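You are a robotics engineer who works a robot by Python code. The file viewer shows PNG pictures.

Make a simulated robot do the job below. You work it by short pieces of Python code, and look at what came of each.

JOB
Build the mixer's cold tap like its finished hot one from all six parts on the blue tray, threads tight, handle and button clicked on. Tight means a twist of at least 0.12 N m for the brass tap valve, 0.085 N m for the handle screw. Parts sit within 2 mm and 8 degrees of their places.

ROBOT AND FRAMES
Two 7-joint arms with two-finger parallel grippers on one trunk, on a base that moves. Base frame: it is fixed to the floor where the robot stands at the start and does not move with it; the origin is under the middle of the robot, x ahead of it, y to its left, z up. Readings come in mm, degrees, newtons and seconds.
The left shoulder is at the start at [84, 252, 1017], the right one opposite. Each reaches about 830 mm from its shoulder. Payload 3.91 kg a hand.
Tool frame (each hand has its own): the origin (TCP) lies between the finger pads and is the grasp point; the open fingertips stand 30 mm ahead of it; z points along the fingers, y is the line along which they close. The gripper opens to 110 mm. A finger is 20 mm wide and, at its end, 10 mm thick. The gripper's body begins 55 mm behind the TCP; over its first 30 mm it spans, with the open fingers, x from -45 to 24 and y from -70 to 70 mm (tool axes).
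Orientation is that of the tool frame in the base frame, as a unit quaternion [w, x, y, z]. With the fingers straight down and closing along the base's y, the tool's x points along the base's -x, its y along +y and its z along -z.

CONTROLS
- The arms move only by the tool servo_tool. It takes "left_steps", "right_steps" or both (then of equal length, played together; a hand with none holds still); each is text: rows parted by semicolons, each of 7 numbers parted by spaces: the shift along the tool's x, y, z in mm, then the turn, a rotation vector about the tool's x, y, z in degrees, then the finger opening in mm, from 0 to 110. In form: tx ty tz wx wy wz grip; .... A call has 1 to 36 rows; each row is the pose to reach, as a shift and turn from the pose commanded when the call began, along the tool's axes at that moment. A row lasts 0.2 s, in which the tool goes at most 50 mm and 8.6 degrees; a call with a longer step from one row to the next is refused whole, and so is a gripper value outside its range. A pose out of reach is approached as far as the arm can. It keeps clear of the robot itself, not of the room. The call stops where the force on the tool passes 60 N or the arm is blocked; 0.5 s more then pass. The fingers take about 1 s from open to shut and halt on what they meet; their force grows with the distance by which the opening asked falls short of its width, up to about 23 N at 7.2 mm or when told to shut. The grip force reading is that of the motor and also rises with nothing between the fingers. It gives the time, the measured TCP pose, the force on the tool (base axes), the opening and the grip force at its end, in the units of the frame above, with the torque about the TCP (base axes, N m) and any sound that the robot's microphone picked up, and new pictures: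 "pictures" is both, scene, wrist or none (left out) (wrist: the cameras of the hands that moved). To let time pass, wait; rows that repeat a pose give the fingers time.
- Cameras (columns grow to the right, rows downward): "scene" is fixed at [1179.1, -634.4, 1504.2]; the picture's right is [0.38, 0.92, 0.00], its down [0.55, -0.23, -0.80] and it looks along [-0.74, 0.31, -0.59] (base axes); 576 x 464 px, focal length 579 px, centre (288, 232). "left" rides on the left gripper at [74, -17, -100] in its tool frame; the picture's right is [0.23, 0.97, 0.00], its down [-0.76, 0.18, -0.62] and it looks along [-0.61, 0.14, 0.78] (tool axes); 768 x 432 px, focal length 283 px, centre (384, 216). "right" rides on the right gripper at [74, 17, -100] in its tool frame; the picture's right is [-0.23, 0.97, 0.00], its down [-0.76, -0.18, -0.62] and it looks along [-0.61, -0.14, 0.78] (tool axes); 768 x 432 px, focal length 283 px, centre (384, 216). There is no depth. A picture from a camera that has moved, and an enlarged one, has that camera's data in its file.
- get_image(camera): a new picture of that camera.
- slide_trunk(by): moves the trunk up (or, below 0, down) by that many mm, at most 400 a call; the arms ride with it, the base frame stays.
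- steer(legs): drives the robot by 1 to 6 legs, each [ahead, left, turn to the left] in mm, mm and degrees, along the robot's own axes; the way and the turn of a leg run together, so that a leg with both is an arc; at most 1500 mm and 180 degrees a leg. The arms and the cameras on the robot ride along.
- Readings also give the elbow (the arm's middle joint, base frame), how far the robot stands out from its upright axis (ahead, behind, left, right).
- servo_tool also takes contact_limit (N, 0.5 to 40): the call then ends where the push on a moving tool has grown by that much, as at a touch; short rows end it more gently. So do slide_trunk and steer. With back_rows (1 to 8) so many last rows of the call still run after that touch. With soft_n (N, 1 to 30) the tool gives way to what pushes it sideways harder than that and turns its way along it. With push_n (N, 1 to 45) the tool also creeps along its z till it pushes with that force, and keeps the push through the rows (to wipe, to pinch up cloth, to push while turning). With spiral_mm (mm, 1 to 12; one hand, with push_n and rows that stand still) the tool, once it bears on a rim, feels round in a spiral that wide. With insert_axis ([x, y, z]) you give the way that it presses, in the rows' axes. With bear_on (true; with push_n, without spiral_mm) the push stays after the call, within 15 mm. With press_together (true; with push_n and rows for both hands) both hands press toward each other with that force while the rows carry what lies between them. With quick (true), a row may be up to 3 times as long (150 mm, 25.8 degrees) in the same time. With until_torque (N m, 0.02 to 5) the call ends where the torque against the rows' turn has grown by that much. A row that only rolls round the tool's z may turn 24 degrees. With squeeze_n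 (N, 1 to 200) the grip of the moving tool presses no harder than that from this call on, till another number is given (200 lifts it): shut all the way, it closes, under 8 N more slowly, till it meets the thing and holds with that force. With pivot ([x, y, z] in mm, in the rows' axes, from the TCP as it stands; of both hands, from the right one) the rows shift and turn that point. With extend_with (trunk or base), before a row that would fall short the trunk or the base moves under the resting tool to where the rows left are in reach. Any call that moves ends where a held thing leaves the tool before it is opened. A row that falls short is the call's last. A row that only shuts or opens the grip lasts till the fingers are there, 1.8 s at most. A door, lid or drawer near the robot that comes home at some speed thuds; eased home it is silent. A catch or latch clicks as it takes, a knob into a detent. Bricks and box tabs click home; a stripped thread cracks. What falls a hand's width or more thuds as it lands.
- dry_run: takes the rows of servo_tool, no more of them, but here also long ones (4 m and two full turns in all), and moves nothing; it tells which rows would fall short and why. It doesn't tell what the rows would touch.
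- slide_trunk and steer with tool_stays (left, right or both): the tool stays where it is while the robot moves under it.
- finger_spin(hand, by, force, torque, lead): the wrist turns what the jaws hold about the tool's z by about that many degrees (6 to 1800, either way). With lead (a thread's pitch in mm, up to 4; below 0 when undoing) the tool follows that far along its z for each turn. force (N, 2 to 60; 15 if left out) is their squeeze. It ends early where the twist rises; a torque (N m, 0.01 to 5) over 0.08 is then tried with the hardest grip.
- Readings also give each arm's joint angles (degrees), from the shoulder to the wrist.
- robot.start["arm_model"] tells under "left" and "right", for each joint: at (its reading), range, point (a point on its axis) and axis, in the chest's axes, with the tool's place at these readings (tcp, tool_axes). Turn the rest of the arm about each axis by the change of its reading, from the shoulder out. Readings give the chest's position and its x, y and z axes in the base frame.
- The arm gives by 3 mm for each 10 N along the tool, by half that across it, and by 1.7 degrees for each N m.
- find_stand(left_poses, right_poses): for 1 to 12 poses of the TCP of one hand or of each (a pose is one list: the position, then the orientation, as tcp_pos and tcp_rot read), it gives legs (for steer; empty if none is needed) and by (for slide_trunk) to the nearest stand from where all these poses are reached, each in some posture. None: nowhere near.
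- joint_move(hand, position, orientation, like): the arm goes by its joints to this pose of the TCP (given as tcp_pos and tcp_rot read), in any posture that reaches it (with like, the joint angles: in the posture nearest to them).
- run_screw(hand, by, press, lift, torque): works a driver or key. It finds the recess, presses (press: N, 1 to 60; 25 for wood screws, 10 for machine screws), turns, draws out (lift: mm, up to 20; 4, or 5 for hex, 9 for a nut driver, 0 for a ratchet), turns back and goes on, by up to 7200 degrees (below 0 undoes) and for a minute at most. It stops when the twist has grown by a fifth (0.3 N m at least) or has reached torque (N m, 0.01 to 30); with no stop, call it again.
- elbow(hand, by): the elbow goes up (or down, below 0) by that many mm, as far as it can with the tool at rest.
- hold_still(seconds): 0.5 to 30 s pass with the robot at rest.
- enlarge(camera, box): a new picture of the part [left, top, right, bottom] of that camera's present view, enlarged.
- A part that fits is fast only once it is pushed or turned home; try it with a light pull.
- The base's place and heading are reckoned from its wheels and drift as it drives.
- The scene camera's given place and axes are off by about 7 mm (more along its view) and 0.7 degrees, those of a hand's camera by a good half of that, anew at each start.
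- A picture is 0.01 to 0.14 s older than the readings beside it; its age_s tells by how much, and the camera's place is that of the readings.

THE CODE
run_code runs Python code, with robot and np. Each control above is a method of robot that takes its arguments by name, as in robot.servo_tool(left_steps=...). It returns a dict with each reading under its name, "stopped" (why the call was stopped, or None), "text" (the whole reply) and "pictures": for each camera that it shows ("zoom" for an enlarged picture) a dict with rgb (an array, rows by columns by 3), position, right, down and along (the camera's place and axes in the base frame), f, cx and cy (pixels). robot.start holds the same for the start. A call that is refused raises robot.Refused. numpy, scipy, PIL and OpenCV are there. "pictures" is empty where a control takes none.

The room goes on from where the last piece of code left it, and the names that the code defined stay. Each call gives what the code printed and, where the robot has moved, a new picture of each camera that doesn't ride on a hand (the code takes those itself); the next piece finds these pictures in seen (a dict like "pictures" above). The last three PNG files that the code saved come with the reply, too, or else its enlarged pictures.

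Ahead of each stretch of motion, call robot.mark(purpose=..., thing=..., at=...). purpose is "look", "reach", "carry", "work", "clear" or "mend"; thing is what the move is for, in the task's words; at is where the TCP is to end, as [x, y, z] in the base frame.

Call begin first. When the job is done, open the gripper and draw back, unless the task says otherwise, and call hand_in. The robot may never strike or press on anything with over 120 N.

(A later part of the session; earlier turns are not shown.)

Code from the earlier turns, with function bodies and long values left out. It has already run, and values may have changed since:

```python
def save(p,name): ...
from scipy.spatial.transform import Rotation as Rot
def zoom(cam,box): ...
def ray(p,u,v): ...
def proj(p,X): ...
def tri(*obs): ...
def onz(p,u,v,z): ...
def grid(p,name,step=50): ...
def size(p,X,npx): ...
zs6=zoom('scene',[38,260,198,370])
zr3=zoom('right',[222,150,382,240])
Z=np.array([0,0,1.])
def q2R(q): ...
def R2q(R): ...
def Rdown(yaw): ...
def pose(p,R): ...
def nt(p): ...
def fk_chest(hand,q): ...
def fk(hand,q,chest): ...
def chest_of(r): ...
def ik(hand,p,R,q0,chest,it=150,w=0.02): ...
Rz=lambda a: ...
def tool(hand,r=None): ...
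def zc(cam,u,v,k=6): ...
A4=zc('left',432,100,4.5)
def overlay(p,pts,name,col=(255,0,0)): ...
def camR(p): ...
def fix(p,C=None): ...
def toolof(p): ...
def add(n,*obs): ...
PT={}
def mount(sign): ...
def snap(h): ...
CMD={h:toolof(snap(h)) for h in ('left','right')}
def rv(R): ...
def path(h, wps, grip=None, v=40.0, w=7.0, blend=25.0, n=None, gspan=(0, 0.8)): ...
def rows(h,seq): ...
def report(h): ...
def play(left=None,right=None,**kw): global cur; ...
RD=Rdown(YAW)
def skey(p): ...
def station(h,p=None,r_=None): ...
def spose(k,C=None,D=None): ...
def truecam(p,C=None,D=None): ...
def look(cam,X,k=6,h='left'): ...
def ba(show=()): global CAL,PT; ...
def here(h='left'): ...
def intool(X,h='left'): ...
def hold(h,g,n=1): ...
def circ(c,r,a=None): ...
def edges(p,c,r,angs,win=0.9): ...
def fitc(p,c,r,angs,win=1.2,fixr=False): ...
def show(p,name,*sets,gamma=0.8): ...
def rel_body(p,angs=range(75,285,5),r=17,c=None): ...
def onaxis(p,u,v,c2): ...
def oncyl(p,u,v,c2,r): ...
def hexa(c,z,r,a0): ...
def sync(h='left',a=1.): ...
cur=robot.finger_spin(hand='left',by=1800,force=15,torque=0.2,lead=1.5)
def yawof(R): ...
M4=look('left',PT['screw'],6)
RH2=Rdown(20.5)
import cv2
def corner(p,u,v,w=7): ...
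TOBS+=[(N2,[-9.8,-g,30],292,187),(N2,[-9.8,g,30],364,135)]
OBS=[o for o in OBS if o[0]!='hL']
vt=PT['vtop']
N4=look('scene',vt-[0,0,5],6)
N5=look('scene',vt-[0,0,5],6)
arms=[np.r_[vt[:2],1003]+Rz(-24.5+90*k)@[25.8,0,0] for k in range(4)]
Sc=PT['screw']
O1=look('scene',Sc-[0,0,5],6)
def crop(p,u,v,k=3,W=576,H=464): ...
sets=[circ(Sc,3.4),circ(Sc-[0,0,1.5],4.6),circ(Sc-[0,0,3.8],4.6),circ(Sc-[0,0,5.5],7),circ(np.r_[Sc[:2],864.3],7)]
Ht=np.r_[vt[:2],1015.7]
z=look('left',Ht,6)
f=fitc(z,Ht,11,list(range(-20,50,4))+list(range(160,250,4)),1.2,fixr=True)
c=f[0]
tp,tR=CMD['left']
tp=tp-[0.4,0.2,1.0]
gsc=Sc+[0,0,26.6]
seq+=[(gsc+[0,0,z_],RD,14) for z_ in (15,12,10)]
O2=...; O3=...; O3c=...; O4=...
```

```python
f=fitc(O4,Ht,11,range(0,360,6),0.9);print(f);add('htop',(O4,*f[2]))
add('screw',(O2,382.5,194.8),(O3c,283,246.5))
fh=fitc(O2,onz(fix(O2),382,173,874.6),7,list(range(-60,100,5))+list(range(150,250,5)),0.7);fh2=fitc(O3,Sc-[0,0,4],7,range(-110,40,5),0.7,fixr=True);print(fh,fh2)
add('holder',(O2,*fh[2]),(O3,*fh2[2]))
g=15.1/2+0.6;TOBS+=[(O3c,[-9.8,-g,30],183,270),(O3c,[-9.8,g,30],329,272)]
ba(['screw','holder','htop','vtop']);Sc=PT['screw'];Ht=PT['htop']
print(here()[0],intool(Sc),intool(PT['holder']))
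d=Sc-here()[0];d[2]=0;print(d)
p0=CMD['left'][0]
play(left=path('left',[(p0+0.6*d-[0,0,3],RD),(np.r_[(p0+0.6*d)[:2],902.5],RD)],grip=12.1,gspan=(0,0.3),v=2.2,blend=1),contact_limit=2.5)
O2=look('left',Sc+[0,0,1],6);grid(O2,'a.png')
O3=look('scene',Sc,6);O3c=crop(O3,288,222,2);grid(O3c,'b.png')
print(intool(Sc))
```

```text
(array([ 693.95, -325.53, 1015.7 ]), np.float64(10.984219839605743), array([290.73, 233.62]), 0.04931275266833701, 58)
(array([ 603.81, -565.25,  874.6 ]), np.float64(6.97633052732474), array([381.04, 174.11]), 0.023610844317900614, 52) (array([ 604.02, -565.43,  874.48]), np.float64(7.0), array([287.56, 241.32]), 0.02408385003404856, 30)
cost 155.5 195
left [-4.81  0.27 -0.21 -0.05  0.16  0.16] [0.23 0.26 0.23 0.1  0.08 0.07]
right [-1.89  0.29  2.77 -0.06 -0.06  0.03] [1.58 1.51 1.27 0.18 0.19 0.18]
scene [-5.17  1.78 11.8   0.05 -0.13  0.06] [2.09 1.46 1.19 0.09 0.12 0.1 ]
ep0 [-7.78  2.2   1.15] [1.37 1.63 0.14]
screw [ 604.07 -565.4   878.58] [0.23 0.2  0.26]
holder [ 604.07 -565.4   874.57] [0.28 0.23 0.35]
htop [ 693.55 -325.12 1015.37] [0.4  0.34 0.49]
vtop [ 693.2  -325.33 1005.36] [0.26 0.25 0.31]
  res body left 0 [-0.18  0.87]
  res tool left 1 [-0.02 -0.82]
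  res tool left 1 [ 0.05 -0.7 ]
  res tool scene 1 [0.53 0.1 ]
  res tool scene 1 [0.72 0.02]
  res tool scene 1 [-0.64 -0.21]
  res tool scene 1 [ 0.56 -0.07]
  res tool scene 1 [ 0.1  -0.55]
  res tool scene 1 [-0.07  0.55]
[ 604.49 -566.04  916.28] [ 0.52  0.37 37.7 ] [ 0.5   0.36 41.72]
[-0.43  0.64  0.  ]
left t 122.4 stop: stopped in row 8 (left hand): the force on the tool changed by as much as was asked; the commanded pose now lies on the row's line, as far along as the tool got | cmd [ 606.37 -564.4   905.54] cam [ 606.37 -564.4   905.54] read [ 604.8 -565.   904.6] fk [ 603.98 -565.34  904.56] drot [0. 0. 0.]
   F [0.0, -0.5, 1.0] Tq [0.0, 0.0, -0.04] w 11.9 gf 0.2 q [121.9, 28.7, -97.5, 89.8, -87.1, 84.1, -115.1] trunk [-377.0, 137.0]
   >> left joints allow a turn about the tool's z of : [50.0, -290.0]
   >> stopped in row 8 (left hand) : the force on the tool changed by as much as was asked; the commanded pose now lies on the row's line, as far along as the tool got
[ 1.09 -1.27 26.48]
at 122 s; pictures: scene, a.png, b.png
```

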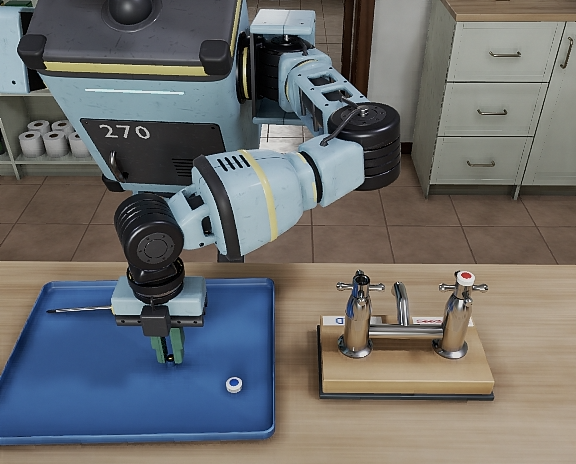

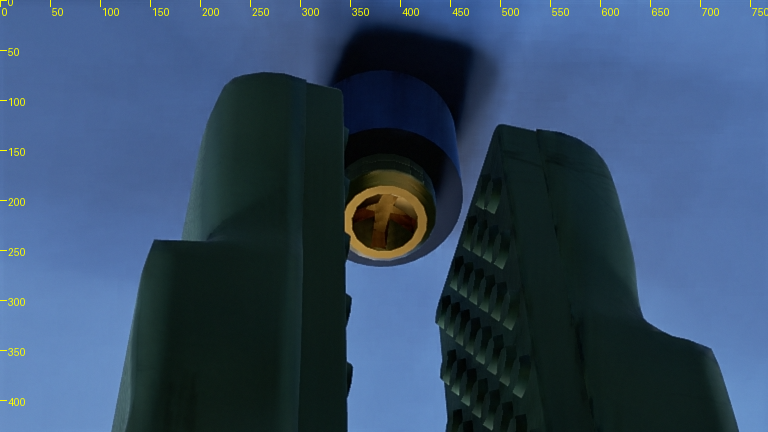

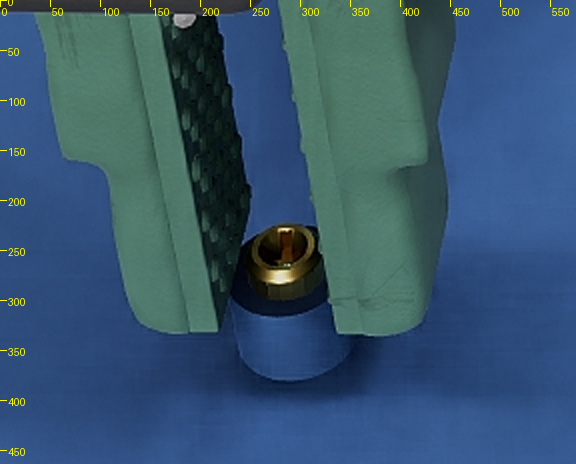

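```python
add('screw',(O2,386,221.5));g=11.9/2+0.6;TOBS+=[(O3c,[-9.8,-g,30],218,332.5),(O3c,[-9.8,g,30],337,335)]
ba(['screw','htop']);Sc=PT['screw'];o=intool(Sc);print(here()[0],o)
CMD['left']=(here()[0],RD)
p1=CMD['left'][0]+RD@[o[0],o[1],0]+[0,0,0.4]
play(left=[(p1,RD,12.1),(p1,RD,0)],squeeze_n=15)
O5=look('left',Sc+[0,0,1],6);grid(O5,'a.png')
O3=look('scene',Sc,6);O3c=crop(O3,288,222,2);grid(O3c,'b.png')
```

```text
cost 163.5 201
left [-4.85  0.24 -0.2  -0.06  0.17  0.16] [0.23 0.26 0.23 0.1  0.08 0.07]
right [-1.81  0.23  2.86 -0.07 -0.06  0.03] [1.58 1.51 1.27 0.18 0.18 0.18]
scene [-5.16  1.69 11.88  0.05 -0.12  0.05] [2.09 1.46 1.18 0.09 0.12 0.1 ]
ep0 [-7.81  2.04  1.15] [1.37 1.63 0.14]
screw [ 604.21 -565.36  878.59] [0.21 0.19 0.24]
htop [ 693.55 -325.12 1015.38] [0.4  0.34 0.49]
  res body left 0 [-0.18  0.86]
  res tool left 1 [-0.02 -0.82]
  res tool left 1 [ 0.06 -0.7 ]
  res tool scene 1 [0.54 0.11]
  res tool scene 1 [0.72 0.02]
  res tool scene 1 [-0.65 -0.22]
  res tool scene 1 [ 0.56 -0.07]
  res tool scene 1 [ 0.09 -0.55]
  res tool scene 1 [-0.07  0.56]
[ 604.8  -564.87  905.21] [ 0.31 -0.71 26.62]
left t 123.3 stop: None | cmd [ 604.25 -565.41  905.61] cam [ 605.41 -565.78  905.22] read [ 604.2 -566.2  905.9] fk [ 604.53 -564.9   904.59] drot [ 0.11  0.12 -0.42]
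   F [-0.4, -1.1, -0.6] Tq [0.0, -0.02, 0.04] w 8.2 gf 17.0 q [121.9, 28.7, -97.5, 89.7, -87.1, 84.2, -115.1] trunk [-377.0, 137.0]
   >> left joints allow a turn about the tool's z of : [50.0, -290.0]
at 123 s; pictures: scene, a.png, b.png
```

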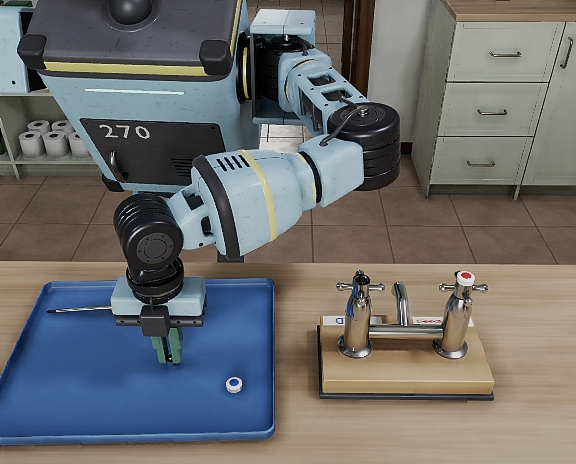

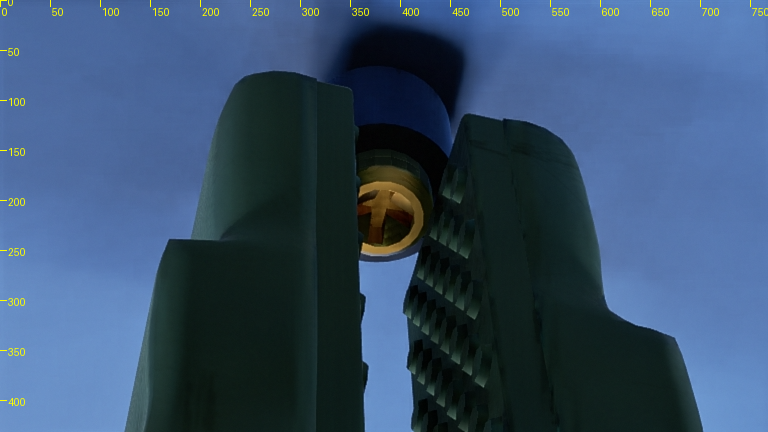

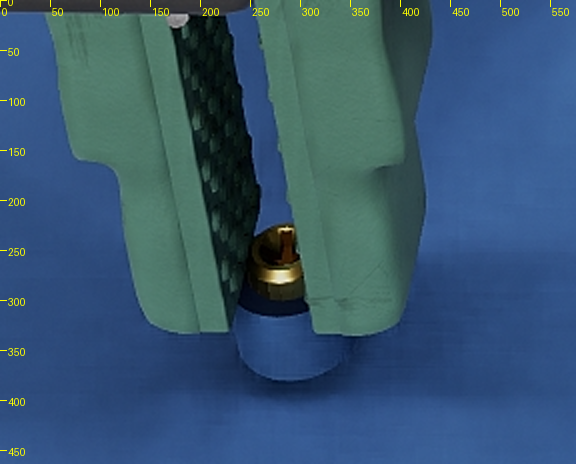

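```python
Ht=PT['htop'];c=np.r_[(Ht[:2]+PT['vtop'][:2])/2,0]
robot.mark(purpose='carry',thing='handle screw',at=[c[0],c[1],1046])
p0=CMD['left'][0];keep=CMD['left']
pre=[(p0+[0,0,z_],RD,0) for z_ in (2,6,13)]
CMD['left']=pre[-1][:2]
seq=pre+path('left',[(np.r_[p0[:2],985],RD),(c+[0,0,1115],RD),(c+[0,0,1075],RD)],blend=40,v=36)
seq+=[(c+[0,0,z_],RD,0) for z_ in (1070,1066,1063)]
CMD['left']=keep
play(left=seq)
P1=look('left',Ht+[0,0,10],6);grid(P1,'a.png')
P2=look('scene',Ht+[0,0,8],6);P2c=crop(P2,288,232,2);grid(P2c,'b.png')
P3=look('left',Ht+[0,0,-25],2.5);grid(P3,'c.png')
```

```text
left t 127.8 stop: None | cmd [ 693.38 -325.23 1063.  ] cam [ 693.67 -324.72 1060.17] read [ 693.4 -326.5 1061.2] fk [ 692.8  -325.48 1061.21] drot [ 0.07  0.09 -0.4 ]
   F [0.0, -0.8, 0.0] Tq [-0.02, 0.02, 0.02] w 8.2 gf 16.3 q [136.2, 59.1, -90.7, 90.5, -80.7, 104.3, -143.3] trunk [-377.0, 137.0]
   >> left joints allow a turn about the tool's z of : [30.0, -310.0]
at 128 s; pictures: scene, a.png, b.png, c.png
```

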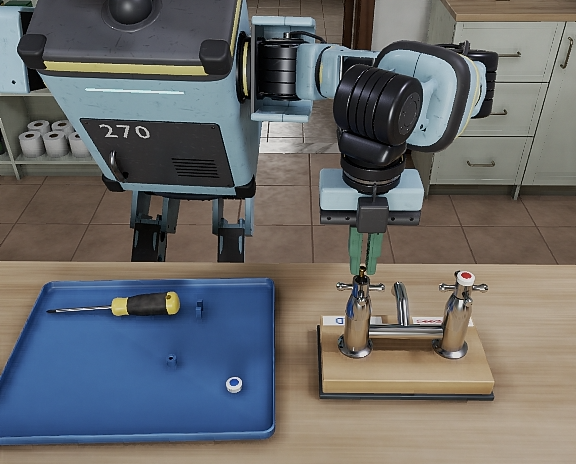

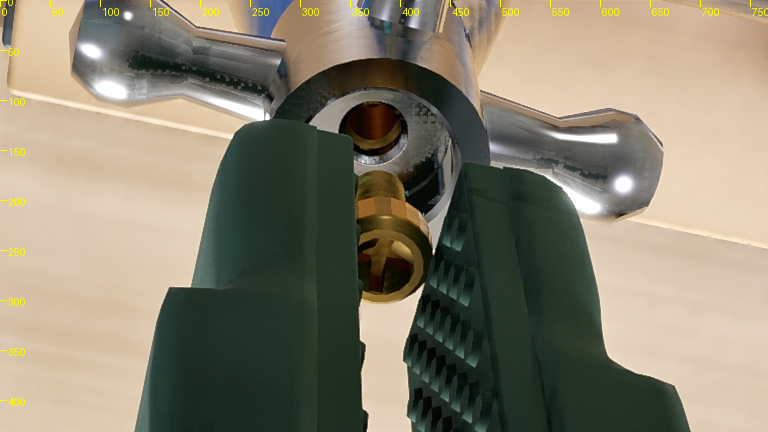

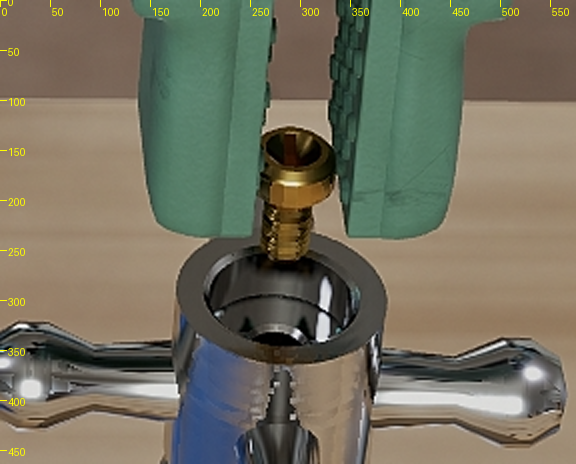

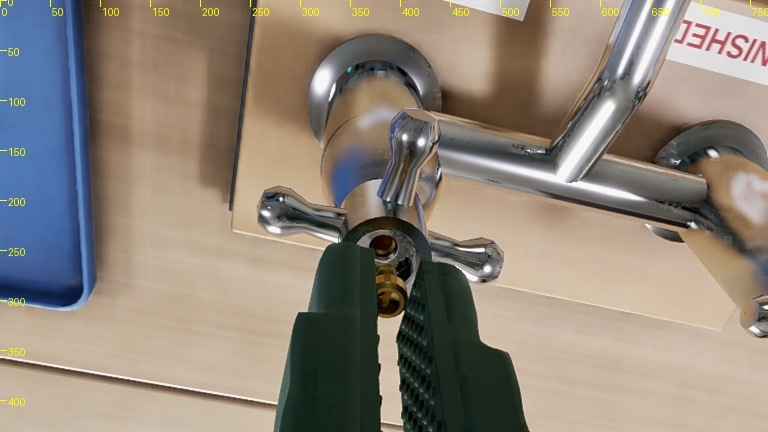

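```python
f=fitc(P1,Ht,11,range(100,235,4),1.5,fixr=True);print(f);add('htop',(P1,*f[2]))
add('labA',corner(P3,523,21));add('bcor',(P3,231,232))
add('scheld',(P1,385,265.5),(P2c,297.5,151))
g=8.2/2+0.6;TOBS+=[(P2c,[-9.8,-g,30],252,238),(P2c,[-9.8,g,30],349,238)]
ba(['scheld','htop','vtop','body']);Ht=PT['htop'];sh=PT['scheld'];print(here()[0],intool(sh),intool(Ht))
sets=[circ(sh,3.4),circ(sh-[0,0,3.7],4.7),circ(sh-[0,0,13.2],2.5),circ(Ht-[0,0,7],3.25),circ(Ht,11)]
P1c=crop(P1,384,200,2,768,432);show(P1c,'a.png',*sets);P2d=crop(P2,288,222,4);show(P2d,'b.png',*sets)
```

```text
(array([ 693.63, -325.55, 1015.38]), np.float64(11.0), array([375.03, 167.39]), 0.022306745694617547, 34)
cost 170.5 212
left [-4.85  0.24 -0.18 -0.06  0.17  0.17] [0.22 0.25 0.23 0.09 0.08 0.07]
right [-1.8   0.2   2.9  -0.07 -0.06  0.03] [1.57 1.51 1.27 0.18 0.18 0.18]
scene [-5.17  2.05 12.04  0.07 -0.12  0.06] [2.08 1.42 1.17 0.09 0.12 0.1 ]
ep0 [-7.77  2.01  1.15] [1.35 1.62 0.14]
scheld [ 693.06 -324.72 1034.33] [0.27 0.23 0.31]
htop [ 693.54 -325.15 1015.25] [0.26 0.23 0.34]
vtop [ 693.27 -325.38 1005.32] [0.25 0.24 0.3 ]
body [ 693.56 -325.63  959.7 ] [0.2  0.18 0.27]
  res body left 0 [-0.18  0.87]
  res tool left 1 [-0.01 -0.82]
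  res tool left 1 [ 0.06 -0.7 ]
  res tool scene 1 [0.55 0.09]
  res tool scene 1 [0.73 0.01]
  res tool scene 1 [-0.64 -0.23]
  res tool scene 1 [ 0.57 -0.08]
  res tool scene 1 [ 0.11 -0.58]
  res tool scene 1 [-0.06  0.52]
[ 693.21 -325.19 1061.06] [ 0.25  0.35 26.73] [-0.41  0.12 45.81]
at 128 s; pictures: a.png, b.png
```

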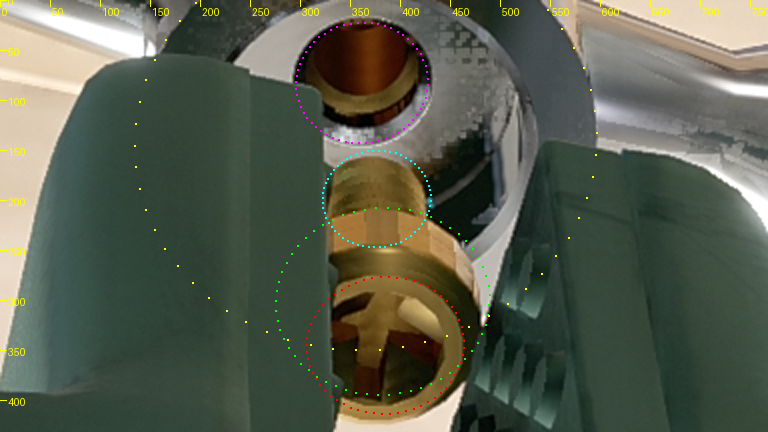

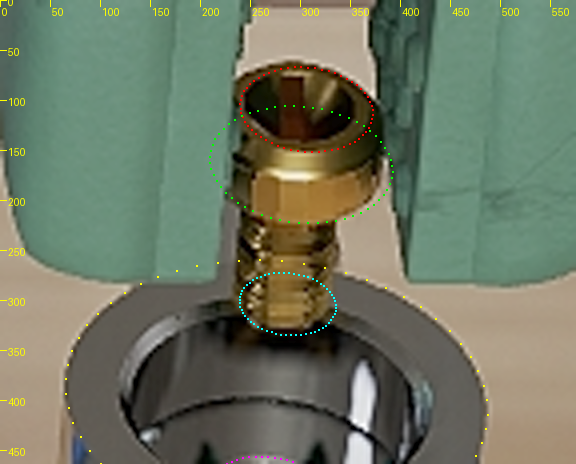

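```python
AX=np.r_[(Ht[:2]+PT['vtop'][:2])/2,0]
d=AX-sh;d[2]=0;p0=CMD['left'][0]
play(left=path('left',[(p0+d-[0,0,3],RD),(p0+d-[0,0,10],RD)],v=2.5,blend=1),contact_limit=2.5)
P1=look('left',Ht,6);grid(P1,'a.png')
P2=look('scene',Ht+[0,0,4],6);P2c=crop(P2,288,232,2);grid(P2c,'b.png')
f=fitc(P1,Ht,11,range(140,200,3),1.5,fixr=True);print(f,intool(f[0]))
```

```text
left t 129.6 stop: None | cmd [ 693.72 -325.77 1053.  ] cam [ 694.46 -324.36 1052.84] read [ 692.7 -325.4 1052.6] fk [ 693.08 -324.89 1052.25] drot [ 0.05  0.11 -0.24]
   F [-0.5, 0.0, 0.0] Tq [0.01, 0.03, 0.0] w 8.2 gf 16.7 q [135.3, 59.5, -90.9, 91.1, -81.2, 103.4, -143.2] trunk [-377.0, 137.0]
   >> left joints allow a turn about the tool's z of : [30.0, -310.0]
(array([ 693.83, -324.94, 1015.25]), np.float64(11.0), array([388.36, 215.5 ]), 0.0022254561763812575, 20) [-0.34  0.01 37.47]
at 130 s; pictures: scene, a.png, b.png
```

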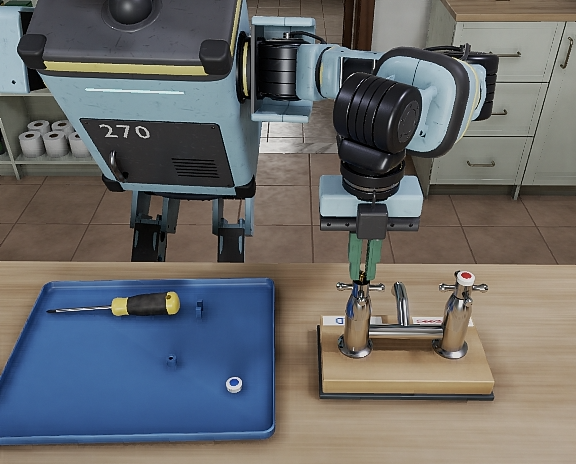

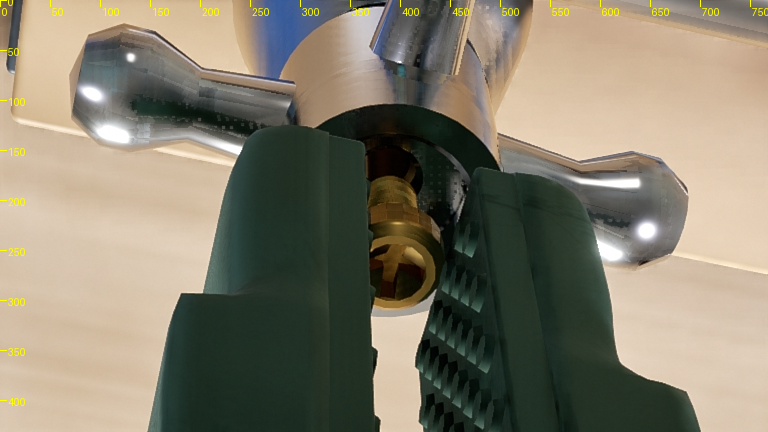

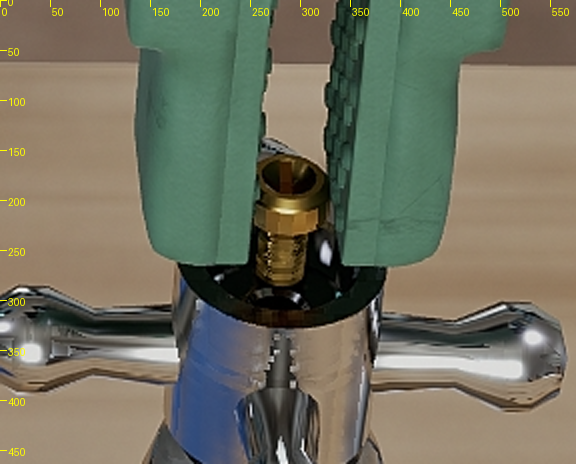

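```python
d=RD@np.array([-0.45,-0.45,0]);p0=CMD['left'][0]
play(left=path('left',[(p0+d-[0,0,1.5],RD),(p0+d-[0,0,10],RD)],v=1.6,blend=0.5),contact_limit=2.5)
P1=look('left',Ht,6);grid(P1,'a.png')
P2=look('scene',Ht+[0,0,4],6);P2c=crop(P2,288,232,3)
f=fitc(P1,Ht,11,range(140,200,3),1.5,fixr=True);print(f,intool(f[0]))
show(P2c,'b.png',circ(AX+[0,0,1018.5],3.4))
```

```text
left t 131.7 stop: stopped in row 8 (left hand): the force on the tool changed by as much as was asked; the commanded pose now lies on the row's line, as far along as the tool got | cmd [ 694.37 -325.81 1046.57] cam [ 694.37 -325.81 1046.57] read [ 693.3 -326.6 1045.2] fk [ 693.63 -326.1  1045.69] drot [0. 0. 0.]
   F [0.0, 0.3, 0.3] Tq [0.04, -0.01, -0.03] w 8.2 gf 17.2 q [134.5, 59.6, -90.9, 91.4, -81.6, 102.6, -143.2] trunk [-378.0, 137.0]
   >> left joints allow a turn about the tool's z of : [30.0, -310.0]
   >> stopped in row 8 (left hand) : the force on the tool changed by as much as was asked; the commanded pose now lies on the row's line, as far along as the tool got
(array([ 693.48, -325.35, 1015.25]), np.float64(11.0), array([381.62, 216.08]), 0.014245326582404516, 19) [ 0.57  0.62 30.64]
at 132 s; pictures: scene, a.png, b.png
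```

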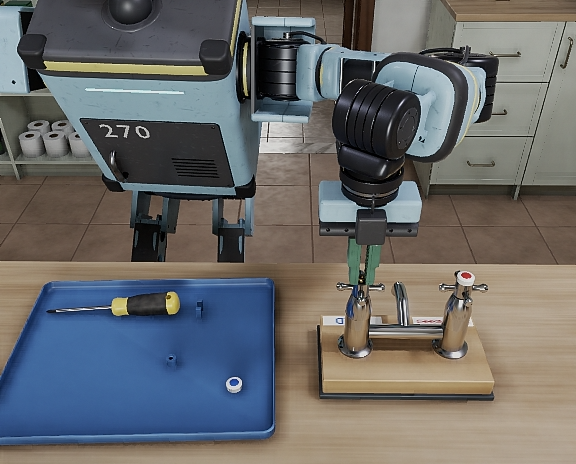

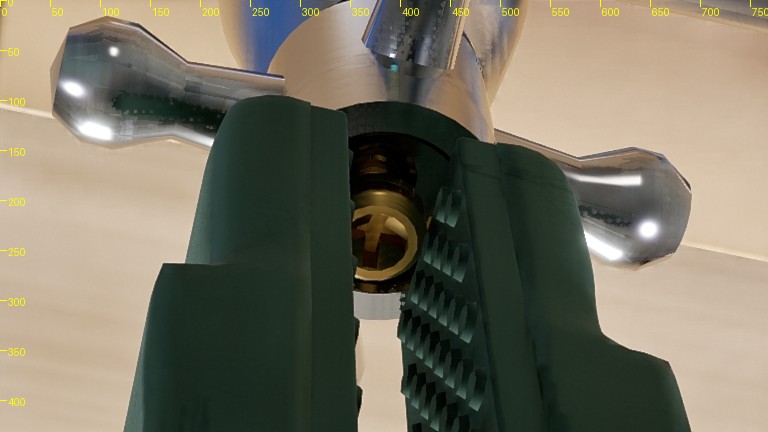

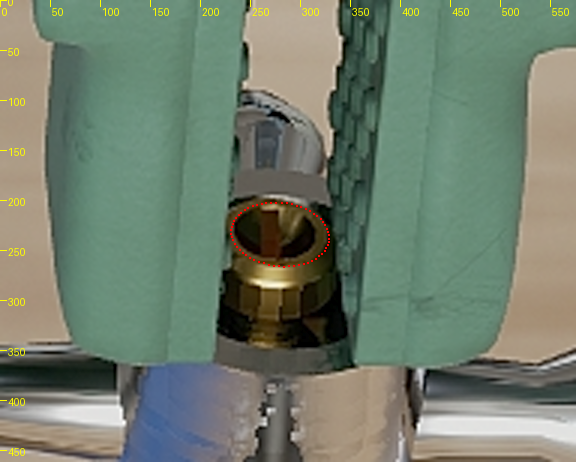

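```python
CMD['left']=(here()[0],RD)
play(left=hold('left',15))
P1=look('left',Ht,6);grid(P1,'a.png')
P2=look('scene',Ht+[0,0,4],6);P2c=crop(P2,288,232,3)
show(P2c,'b.png',circ(AX+[0,0,1018.5],3.4))
f=fitc(P1,Ht,11,range(130,210,3),1.5,fixr=True);print(f,intool(f[0]))
```

```text
left t 132.0 stop: None | cmd [ 693.84 -326.2  1045.89] cam [ 694.37 -325.81 1046.57] read [ 693.3 -326.6 1045.2] fk [ 693.63 -326.1  1045.64] drot [ 0.09  0.16 -0.26]
   F [-0.9, -0.2, 0.3] Tq [-0.01, 0.0, -0.05] w 15.0 gf 0.1 q [134.5, 59.6, -90.9, 91.4, -81.6, 102.6, -143.1] trunk [-378.0, 137.0]
   >> left_mean force : [0.42, 0.42, 0.39]
   >> right_mean force : [0.47, 0.03, 0.15]
   >> left joints allow a turn about the tool's z of : [30.0, -310.0]
(array([ 693.47, -325.34, 1015.25]), np.float64(11.0), array([381.74, 216.  ]), 0.020334585801813354, 27) [ 0.58  0.63 30.64]
at 132 s; pictures: scene, a.png, b.png
```

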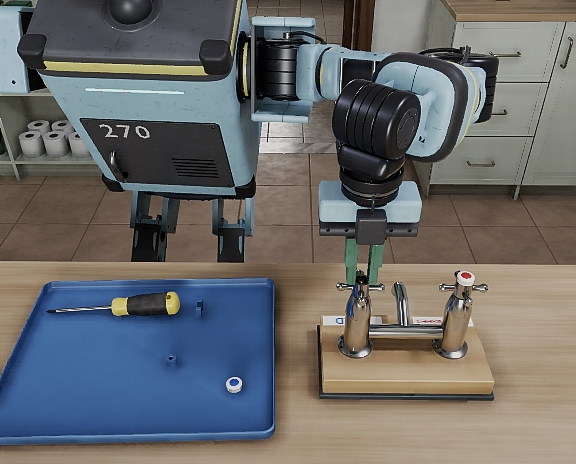

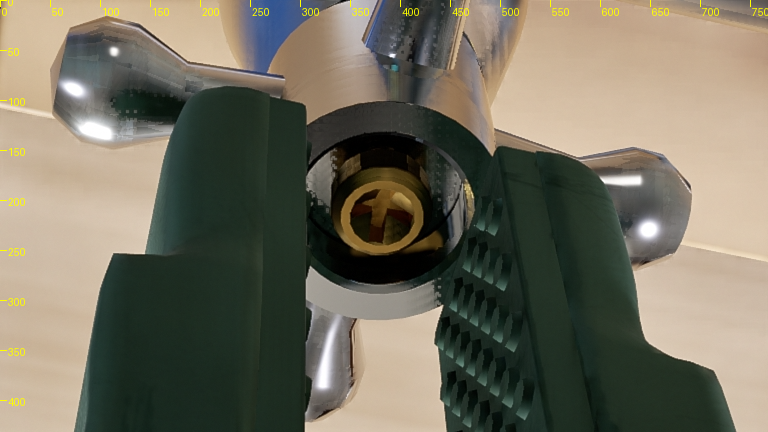

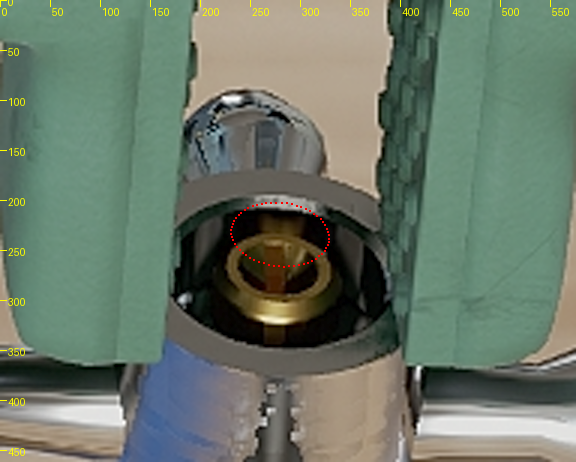

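```python
add('htop',(P1,*f[2]));add('scin',(P1,382.5,218),(P2c,278.5,266))
g=15/2+0.6;TOBS+=[(P2c,[-9.8,-g,30],160,363),(P2c,[-9.8,g,30],406,366)]
add('sdtip',(zs6,30,220),(zr3,44,125))
grid(A4,'a.png')
Q1=look('scene',[485,-580,880],6);Q2=look('scene',[450,-680,872],6);grid(Q1,'b.png');grid(Q2,'c.png')
```

```text
at 132 s; pictures: a.png, b.png, c.png
```

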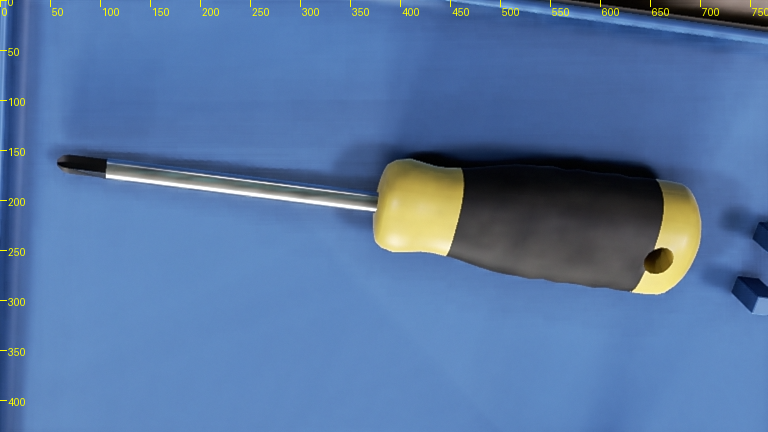

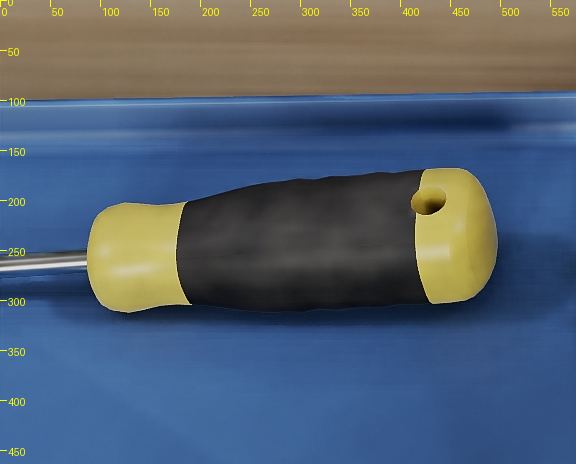

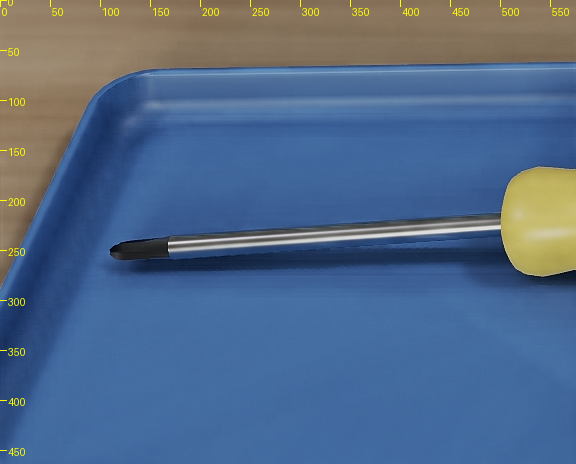

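```python
OBS=[o for o in OBS if not(o[0]=='sdtip' and o[1] is zs6)]
add('sdtip',(A4,57,163),(Q2,110,251.5));add('sdblack',(A4,106.5,169),(Q2,168.5,247.5),(zr3,92,131))
ba(['sdtip','sdblack','scin','htop'])
def plane(p,a,b):
    o,d1=ray(fix(p),*a);_,d2=ray(fix(p),*b);n=np.cross(d1,d2);return n/np.linalg.norm(n),o
n1,o1=plane(A4,(106.5,169),(648,236));n2,o2=plane(Q2,(168.5,247.5),(500,225.3))
tip=PT['sdtip'];bt,_=tri((fix(A4),648,235.5),(fix(Q1),428.5,236.5),(fix(zr3),642,206));print(bt,_)
sa=(bt-tip)/np.linalg.norm(bt-tip);print(sa,np.degrees(np.arctan2(sa[1],sa[0])),np.degrees(np.arcsin(sa[2])))
def onsd(p,u,v):
    o,d=ray(fix(p),u,v);n=np.cross(d,sa);n/=np.linalg.norm(n);r_=abs((o-tip)@n)
    s=np.linalg.lstsq(np.array([sa,-d]).T,o-tip,rcond=None)[0][0];return round(s,1),round(2*r_,1)
for u,a,b in [(87,258,259),(100,211,303),(125,203,312),(165,205,305),(190,201,305),(220,193,308),(250,185,311),(300,179,311),(350,176,308),(400,172,305),(428,169,304),(465,170,300),(497,240,241)]:
    print(u,onsd(Q1,u,a),onsd(Q1,u,b))
def Rxz(x,z):
    z=np.array(z,float)/np.linalg.norm(z);x=np.array(x,float);x=x-z*(x@z);x/=np.linalg.norm(x);return np.array([x,np.cross(z,x),z]).T
zz_=-Z+sa*(sa@Z);RS=Rxz(-sa,zz_)
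cp,cR=chest_of(cur)
ch2=(cp+Rz(-26.5)@[-22,0,112],cR@Rot.from_euler('y',-8,degrees=True).as_matrix())
gS=tip+sa*118+[0,0,20]
q=cur['right_joint angles']
seq=path('right',[(gS+[0,0,120],RS),(gS,RS),(gS+[0,0,90],RS),(np.array([520,-560,1090.]),Rxz(-Z,sa*[1,1,0]))])
for p_,R_,g_ in seq:
    q,e1,e2,el=ik('right',p_,R_,q,ch2,it=30,w=0.005);print(p_.round(),q.round(),round(e1,1),el.round())
q=cur['left_joint angles']
for p_,y_ in [([693,-325,1166],-22),([520,-560,1260],-22),([520,-560,1145],-22),([693,-325,1230],-22),([693,-325,1200],60)]:
    q,e1,e2,el=ik('left',p_,Rdown(y_),q,ch2,it=80);print(p_,q.round(),round(e1,1),el.round())
```

```text
cost 187.8 225
left [-4.9   0.24 -0.28 -0.07  0.18  0.17] [0.22 0.24 0.23 0.09 0.08 0.07]
right [-1.54 -0.59  4.2  -0.15 -0.06 -0.01] [1.51 1.34 1.07 0.16 0.18 0.16]
scene [-5.5   2.18 12.29  0.08 -0.09  0.05] [2.06 1.37 1.15 0.09 0.12 0.09]
ep0 [-7.74  1.8   1.16] [1.33 1.59 0.14]
sdtip [ 437.94 -723.82  869.54] [0.39 0.36 0.48]
sdblack [ 442.87 -709.44  870.44] [0.38 0.35 0.47]
scin [ 693.46 -325.26 1015.69] [0.25 0.21 0.28]
htop [ 693.52 -325.25 1015.27] [0.24 0.2  0.31]
  res body left 0 [-0.19  0.87]
  res sdblack left 1 [-0.63 -0.14]
  res tool left 1 [-0.01 -0.83]
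  res tool left 1 [ 0.07 -0.71]
  res tool scene 1 [0.56 0.09]
  res tool scene 1 [0.74 0.01]
  res tool scene 1 [-0.64 -0.23]
  res tool scene 1 [ 0.58 -0.08]
  res tool scene 1 [ 0.12 -0.58]
  res tool scene 1 [-0.04  0.52]
[ 499.54 -545.5   880.95] [1.236998280340914, 0.8153861517657585, 0.5357010335502489]
[0.33 0.94 0.06] 70.94313011022675 3.4597379364885668
87 (np.float64(100.6), np.float64(0.6)) (np.float64(100.6), np.float64(0.1))
100 (np.float64(104.5), np.float64(24.1)) (np.float64(103.5), np.float64(22.7))
125 (np.float64(111.0), np.float64(27.2)) (np.float64(109.9), np.float64(28.1))
165 (np.float64(121.2), np.float64(24.7)) (np.float64(120.2), np.float64(26.1))
190 (np.float64(127.7), np.float64(25.8)) (np.float64(126.6), np.float64(27.0))
220 (np.float64(135.5), np.float64(28.8)) (np.float64(134.2), np.float64(29.6))
250 (np.float64(143.3), np.float64(31.8)) (np.float64(141.9), np.float64(32.2))
300 (np.float64(156.2), np.float64(33.0)) (np.float64(154.6), np.float64(34.0))
350 (np.float64(169.0), np.float64(32.7)) (np.float64(167.5), np.float64(34.3))
400 (np.float64(181.9), np.float64(32.8)) (np.float64(180.3), np.float64(34.6))
428 (np.float64(189.1), np.float64(33.3)) (np.float64(187.4), np.float64(35.2))
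465 (np.float64(198.6), np.float64(31.5)) (np.float64(196.9), np.float64(34.5))
497 (np.float64(205.8), np.float64(5.3)) (np.float64(205.8), np.float64(5.8))
[  156. -1009.  1138.] [ 36.  99.  -2. 119. 104. -96.  26.] 0.0 [-149. -988. 1286.]
[ 173. -989. 1132.] [ 22. 103.   8. 121. 106. -91.  25.] 0.0 [-136. -989. 1306.]
[ 196. -960. 1123.] [ 11. 110.  15. 124. 109. -82.  23.] 0.0 [-112. -987. 1340.]
[ 219. -931. 1114.] [  2. 116.  21. 125. 111. -76.  21.] 0.0 [ -81. -985. 1364.]
[ 242. -902. 1105.] [ -6. 121.  27. 126. 112. -71.  19.] 0.0 [ -47. -983. 1380.]
[ 266. -873. 1096.] [-13. 126.  33. 127. 112. -67.  18.] 0.0 [ -10. -980. 1389.]
[ 289. -845. 1088.] [-19. 131.  39. 126. 112. -65.  16.] 0.0 [  28. -975. 1391.]
[ 312. -816. 1079.] [-26. 136.  45. 124. 111. -63.  15.] 0.0 [  65. -969. 1387.]
[ 336. -787. 1070.] [-32. 141.  51. 122. 109. -63.  13.] 0.0 [ 101. -961. 1379.]
[ 359. -758. 1061.] [-37. 146.  56. 118. 108. -64.  10.] 0.0 [ 136. -950. 1366.]
[ 382. -729. 1052.] [-48. 147.  68. 114. 103. -71.   8.] 7.6 [ 162. -952. 1324.]
[ 405. -700. 1044.] [-59. 147.  79. 110.  97. -78.   4.] 35.2 [ 174. -957. 1277.]
[ 429. -672. 1035.] [-65. 147.  85. 106.  93. -82.  -0.] 76.7 [ 177. -958. 1247.]
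[ 452. -643. 1026.] [-66. 147.  85. 102.  92. -82.  -6.] 122.9 [ 178. -958. 1242.]
[ 472. -618. 1013.] [-66. 147.  84.  99.  91. -80. -11.] 163.1 [ 178. -958. 1241.]
[ 476. -612.  979.] [-66. 147.  80.  98.  90. -76. -11.] 178.1 [ 177. -959. 1239.]
[ 476. -612.  940.] [-66. 147.  76.  98.  87. -71. -11.] 189.9 [ 177. -959. 1237.]
[ 476. -612.  909.] [-66. 147.  72.  97.  86. -68. -10.] 201.7 [ 177. -959. 1235.]
[ 476. -612.  933.] [-66. 147.  75.  97.  87. -70. -10.] 192.4 [ 177. -959. 1236.]
[ 476. -612.  971.] [-66. 147.  79.  98.  89. -75. -11.] 180.3 [ 177. -959. 1239.]
[ 479. -610.  992.] [-66. 147.  81.  98.  91. -73. -13.] 165.8 [ 177. -958. 1240.]
[ 482. -606. 1000.] [-66. 147.  81.  98.  94. -67. -16.] 149.7 [ 178. -958. 1240.]
[ 486. -601. 1008.] [-66. 147.  81.  98.  97. -61. -19.] 134.4 [ 177. -958. 1240.]
[ 489. -597. 1017.] [-66. 147.  81.  98. 101. -54. -23.] 120.3 [ 177. -958. 1239.]
[ 493. -593. 1025.] [-66. 147.  80.  98. 106. -48. -28.] 107.9 [ 177. -959. 1239.]
[ 496. -589. 1033.] [-66. 147.  79.  98. 113. -41. -34.] 97.5 [ 177. -959. 1238.]
[ 500. -585. 1041.] [-66. 147.  78.  98. 122. -35. -42.] 89.6 [ 177. -959. 1238.]
[ 503. -580. 1050.] [-66. 147.  76.  97. 133. -30. -54.] 85.0 [ 177. -959. 1237.]
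[ 506. -576. 1058.] [-66. 147.  75.  96. 149. -27. -69.] 84.2 [ 177. -959. 1236.]
[ 510. -572. 1066.] [-66. 147.  75.  96. 164. -25. -85.] 88.1 [ 177. -959. 1236.]
[ 513. -568. 1074.] [-66. 147.  81.  96. 164. -26. -90.] 109.3 [ 177. -959. 1239.]
[ 517. -564. 1083.] [-66. 147.  87.  97. 164. -26. -95.] 140.2 [ 178. -958. 1243.]
[ 519. -561. 1088.] [-66. 147.  91.  98. 164. -25. -98.] 162.7 [ 178. -958. 1245.]
[ 520. -560. 1090.] [ -66.  147.   92.   98.  164.  -25. -100.] 171.5 [ 177. -958. 1245.]
[693, -325, 1166] [ 129.   56.  -95.   86.  -81.  101. -146.] 0.0 [ 502.  -91. 1291.]
[520, -560, 1260] [ 141.   24.  -93.   88.  -63.  100. -110.] 0.0 [ 502. -259. 1384.]
[520, -560, 1145] [ 129.   28.  -96.   99.  -73.   91. -105.] 0.0 [ 528. -252. 1323.]
[693, -325, 1230] [ 137.   53.  -96.   80.  -77.  107. -148.] 0.0 [ 500. -105. 1324.]
[693, -325, 1200] [135.  55. -98.  83. -77. 103. -65.] 0.0 [ 499.  -97. 1313.]
at 132 s; pictures: none, as the robot has not moved
```

```python
robot.mark(purpose='clear',thing='handle screw',at=(CMD['left'][0]+[0,0,110]).tolist())
cur=robot.slide_trunk(by=110,tool_stays='right')
sync('left');sync('right');report('left');report('right');print(chest_of(cur))
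gS=tip+sa*120+RS@[0,0,-21]
HP=np.array([520,-560,1090.]);sh_=sa*[1,1,0];sh_/=np.linalg.norm(sh_);RHo=Rxz(-Z,sh_)
seq=path('right',[(gS+[0,0,130],RS),(gS+[0,0,50],RS)],grip=45)
print(robot.dry_run(right_steps=rows('right',seq))['text'])
print(robot.dry_run(right_steps=rows('right',seq+[(gS,RS,45),(gS+[0,0,90],RS,45),(HP,RHo,45)]))['text'])
for q0 in ([125,40,-85,100,-85,90,0],[125,40,-85,100,95,-90,0]):
    q=q0
    for p_,R_ in [(gS+[0,0,100],RS),(gS,RS),(gS+[0,0,130],Rot.from_matrix([RS,RHo]).mean().as_matrix()),(HP,RHo)]:
        q,e1,e2,el=ik('right',p_,R_,q,chest_of(cur),it=80,w=0.005);print(p_.round(),q.round(),round(e1,1),round(e2,1),el.round())
```

```text
left t 134.4 stop: None | cmd [ 694.13 -327.3  1154.87] cam [ 695.56 -326.81 1155.03] read [ 692.7 -327.8 1154.7] fk [ 694.66 -327.03 1154.04] drot [-0.05 -0.02 -0.01]
   F [0.0, -1.2, -0.2] Tq [-0.02, -0.03, 0.0] w 15.1 gf 0.0 q [103.0, 52.0, -69.2, 80.8, -93.9, 109.8, -147.7] trunk [-488.0, 27.0]
right t 134.4 stop: None | cmd [  147.86 -1019.51  1140.68] cam [  148.43 -1018.83  1140.26] read [  147.3 -1020.2  1141.1] fk [  148.9  -1019.56  1141.54] drot [-0.05  0.03 -0.  ]
   F [0.4, 0.1, -0.1] Tq [-0.02, -0.03, 0.01] w 110.0 gf 0.0 q [17.1, 103.7, 4.2, 113.8, 105.6, -91.3, 24.1] trunk [-488.0, 27.0]
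(array([  59.7, -443.6, 1238.6]), array([[ 0.87,  0.45,  0.21],
       [-0.43,  0.9 , -0.11],
       [-0.24,  0.  ,  0.97]]))
right hand would fall short: row 12, 13, 14, 15, 16, 17, 18, 19 (row 12: joint 1, 2 at its end (1 is at the shoulder); short by 19.0 mm and 3.0 degrees; another posture of the arm reaches the last pose; with extend_with the robot looks for a place from which the rows are in reach)
right hand would fall short: row 12, 13, 14, 15, 16, 17, 18, 19, 20, 21, 22 (row 12: joint 1, 2 at its end (1 is at the shoulder); short by 19.0 mm and 3.0 degrees; another posture of the arm reaches the last pose; with extend_with the robot looks for a place from which the rows are in reach)
[ 477. -612.  998.] [104.   8. -98.  85. -88.  78. 160.] 0.0 0.0 [ 257. -839. 1231.]
[ 477. -612.  898.] [  92.    6. -100.   79.  -98.   73.  158.] 0.0 0.0 [ 255. -828. 1163.]
[ 477. -612. 1028.] [ 88.  26. -81.  95. -77.  53. 141.] 0.0 0.0 [ 179. -920. 1152.]
[ 520. -560. 1090.] [ 67.  16. -60.  84. -49.  44. 106.] 0.0 0.0 [ 177. -860. 1050.]
[ 477. -612.  998.] [102.   8. -95.  85.  90. -81. -20.] 0.0 0.0 [ 256. -840. 1219.]
[ 477. -612.  898.] [ 91.   6. -98.  79.  80. -75. -23.] 0.0 0.0 [ 252. -828. 1153.]
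[ 477. -612. 1028.] [ 82.  25. -74.  95.  98. -59. -38.] 0.0 0.0 [ 176. -913. 1127.]
[ 520. -560. 1090.] [ 60.  11. -48.  84. 117. -52. -67.] 0.0 0.0 [ 171. -828. 1018.]
at 134 s; pictures: scene
```

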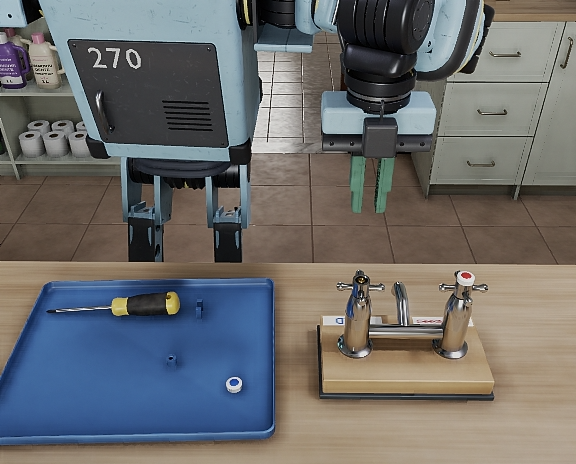

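```python
q0=np.array(cur['right_joint angles'])
for like in ([102,8,-95,85,90,-81,-20],[80,8,-65,85,85,-95,-20],[60,5,-35,85,80,-100,-20]):
    q1,e1,e2,el=ik('right',gS+[0,0,90],RS,like,chest_of(cur),it=60,w=0);print('target',q1.round(),e1,el.round())
    for s in np.linspace(0,1,9):
        p_,R_,pts,_=fk('right',q0+s*(q1-q0),chest_of(cur));print('  ',p_.round(),R_[:,2],pts[3].round())
```

```text
target [101.   8. -96.  85.  89. -80. -20.] 3.410605131648481e-13 [ 256. -840. 1214.]
   [  149. -1020.  1142.] [ 0.  0. -1.] [-157. -978. 1316.]
   [  161. -1021.  1086.] [ 0.1   0.16 -0.98] [-159. -988. 1246.]
   [ 200. -997. 1033.] [ 0.17  0.32 -0.93] [-132. -993. 1181.]
   [ 260. -950.  994.] [ 0.18  0.44 -0.88] [ -79. -993. 1132.]
   [ 325. -883.  974.] [ 0.14  0.51 -0.85] [  -9. -985. 1104.]
   [ 384. -804.  971.] [ 0.07  0.52 -0.85] [  70. -966. 1101.]
   [ 427. -726.  976.] [ 0.    0.45 -0.89] [ 145. -936. 1122.]
   [ 456. -658.  982.] [-0.02  0.29 -0.96] [ 210. -894. 1162.]
   [ 477. -612.  988.] [ 0.02  0.06 -1.  ] [ 256. -840. 1214.]
target [ 85.   6. -75.  85.  71. -97. -23.] 1.7053025658242404e-13 [ 246. -828. 1134.]
   [  149. -1020.  1142.] [ 0.  0. -1.] [-157. -978. 1316.]
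   [  155. -1028.  1088.] [ 0.07  0.13 -0.99] [-158. -988. 1246.]
   [  186. -1012.  1032.] [ 0.11  0.25 -0.96] [-135. -992. 1179.]
   [ 236. -975.  987.] [ 0.12  0.35 -0.93] [ -88. -989. 1124.]
   [ 298. -918.  958.] [ 0.09  0.42 -0.9 ] [ -24. -977. 1086.]
   [ 360. -846.  948.] [ 0.04  0.43 -0.9 ] [  50. -956. 1069.]
   [ 412. -766.  953.] [-0.01  0.37 -0.93] [ 124. -924. 1073.]
   [ 451. -686.  968.] [-0.03  0.24 -0.97] [ 192. -881. 1097.]
   [ 477. -612.  988.] [ 0.02  0.06 -1.  ] [ 246. -828. 1134.]
target [  74.    2.  -60.   85.   57. -108.  -29.] 2.842170943040401e-13 [ 237. -797. 1081.]
   [  149. -1020.  1142.] [ 0.  0. -1.] [-157. -978. 1316.]
   [  153. -1032.  1087.] [ 0.05  0.1  -0.99] [-158. -989. 1243.]
   [  178. -1021.  1030.] [ 0.08  0.21 -0.97] [-135. -991. 1172.]
   [ 224. -989.  979.] [ 0.08  0.3  -0.95] [ -90. -984. 1112.]
   [ 282. -936.  945.] [ 0.05  0.35 -0.93] [ -29. -968. 1067.]
   [ 345. -866.  930.] [ 0.01  0.36 -0.93] [  42. -941. 1042.]
   [ 402. -786.  935.] [-0.03  0.32 -0.95] [ 115. -903. 1038.]
   [ 448. -700.  956.] [-0.03  0.21 -0.98] [ 182. -855. 1052.]
   [ 477. -612.  988.] [ 0.02  0.06 -1.  ] [ 237. -797. 1081.]
at 134 s; pictures: none, as the robot has not moved
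```

```python
robot.mark(purpose='reach',thing='screwdriver',at=gS.tolist())
hv=gS+[0,0,125]
cur=robot.joint_move(hand='right',position=hv.tolist(),orientation=R2q(RS),like=[104,8,-95,85,92,-82,-20])
CMD['right']=(hv,RS);report('right')
R2=snap('right');grid(R2,'a.png')
R3=look('right',tip+sa*110,2.5);show(R3,'b.png',[tip+sa*s for s in range(0,210,10)])
R4=look('scene',hv-[0,0,30],4,h='right');tp,tR=here('right');show(R4,'c.png',[tp+tR@[x,y,30] for x in(-9.8,9.8) for y in(-55.6,55.6)])
```

```text
right t 138.7 stop: None | cmd [ 476.64 -611.8  1022.74] cam [ 477.84 -611.24 1020.98] read [ 476.3 -612.  1023. ] fk [ 476.03 -611.79 1022.69] drot [ 0.02 -0.01  0.38]
   F [-0.1, 0.4, -0.2] Tq [-0.01, 0.02, 0.0] w 110.0 gf 0.2 q [102.4, 7.9, -92.2, 84.9, 90.2, -84.3, -20.7] trunk [-488.0, 27.0]
at 139 s; pictures: scene, a.png, b.png, c.png
```

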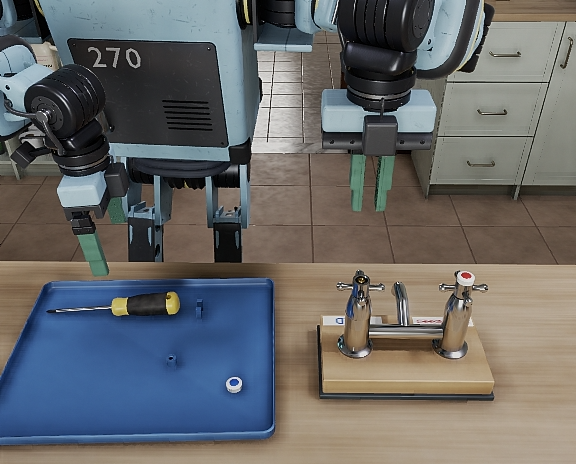

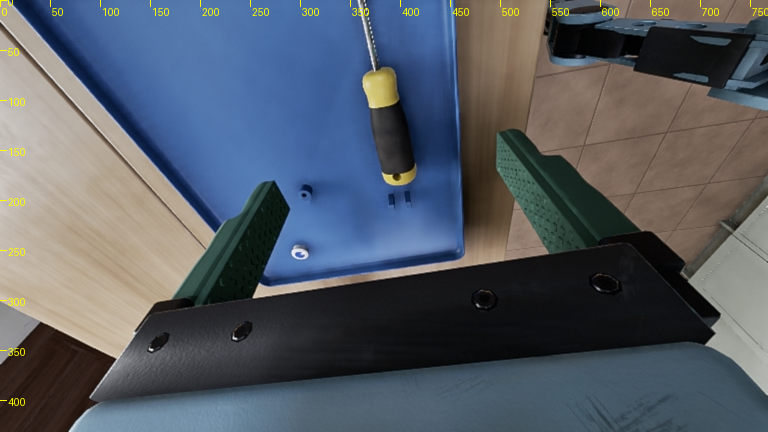

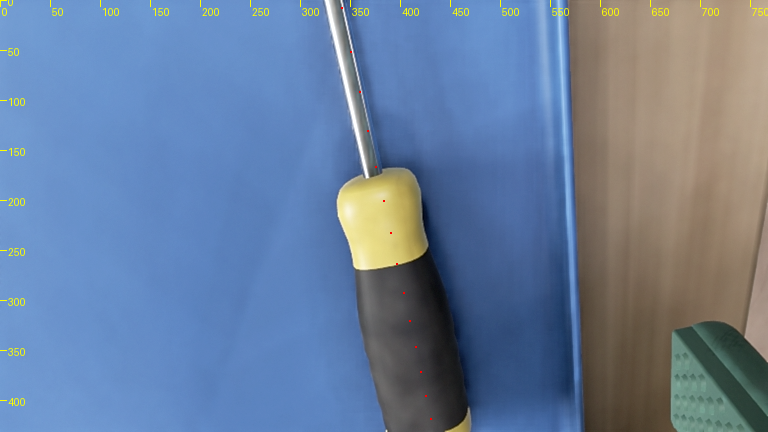

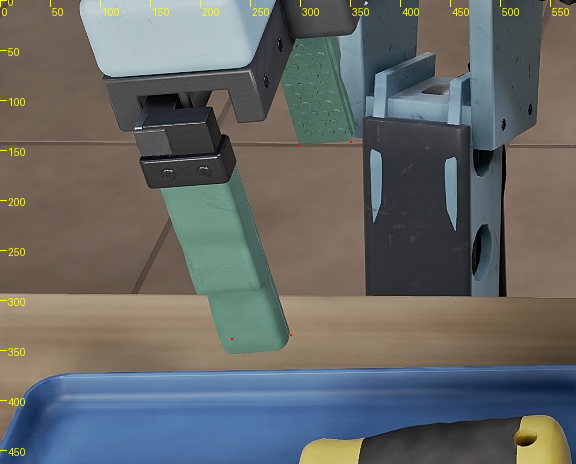

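```python
R5=zc('right',290,220,4.5);R6=zc('right',452,165,4.5);grid(R5,'a.png');grid(R6,'b.png')
```

```text
at 139 s; pictures: a.png, b.png
```

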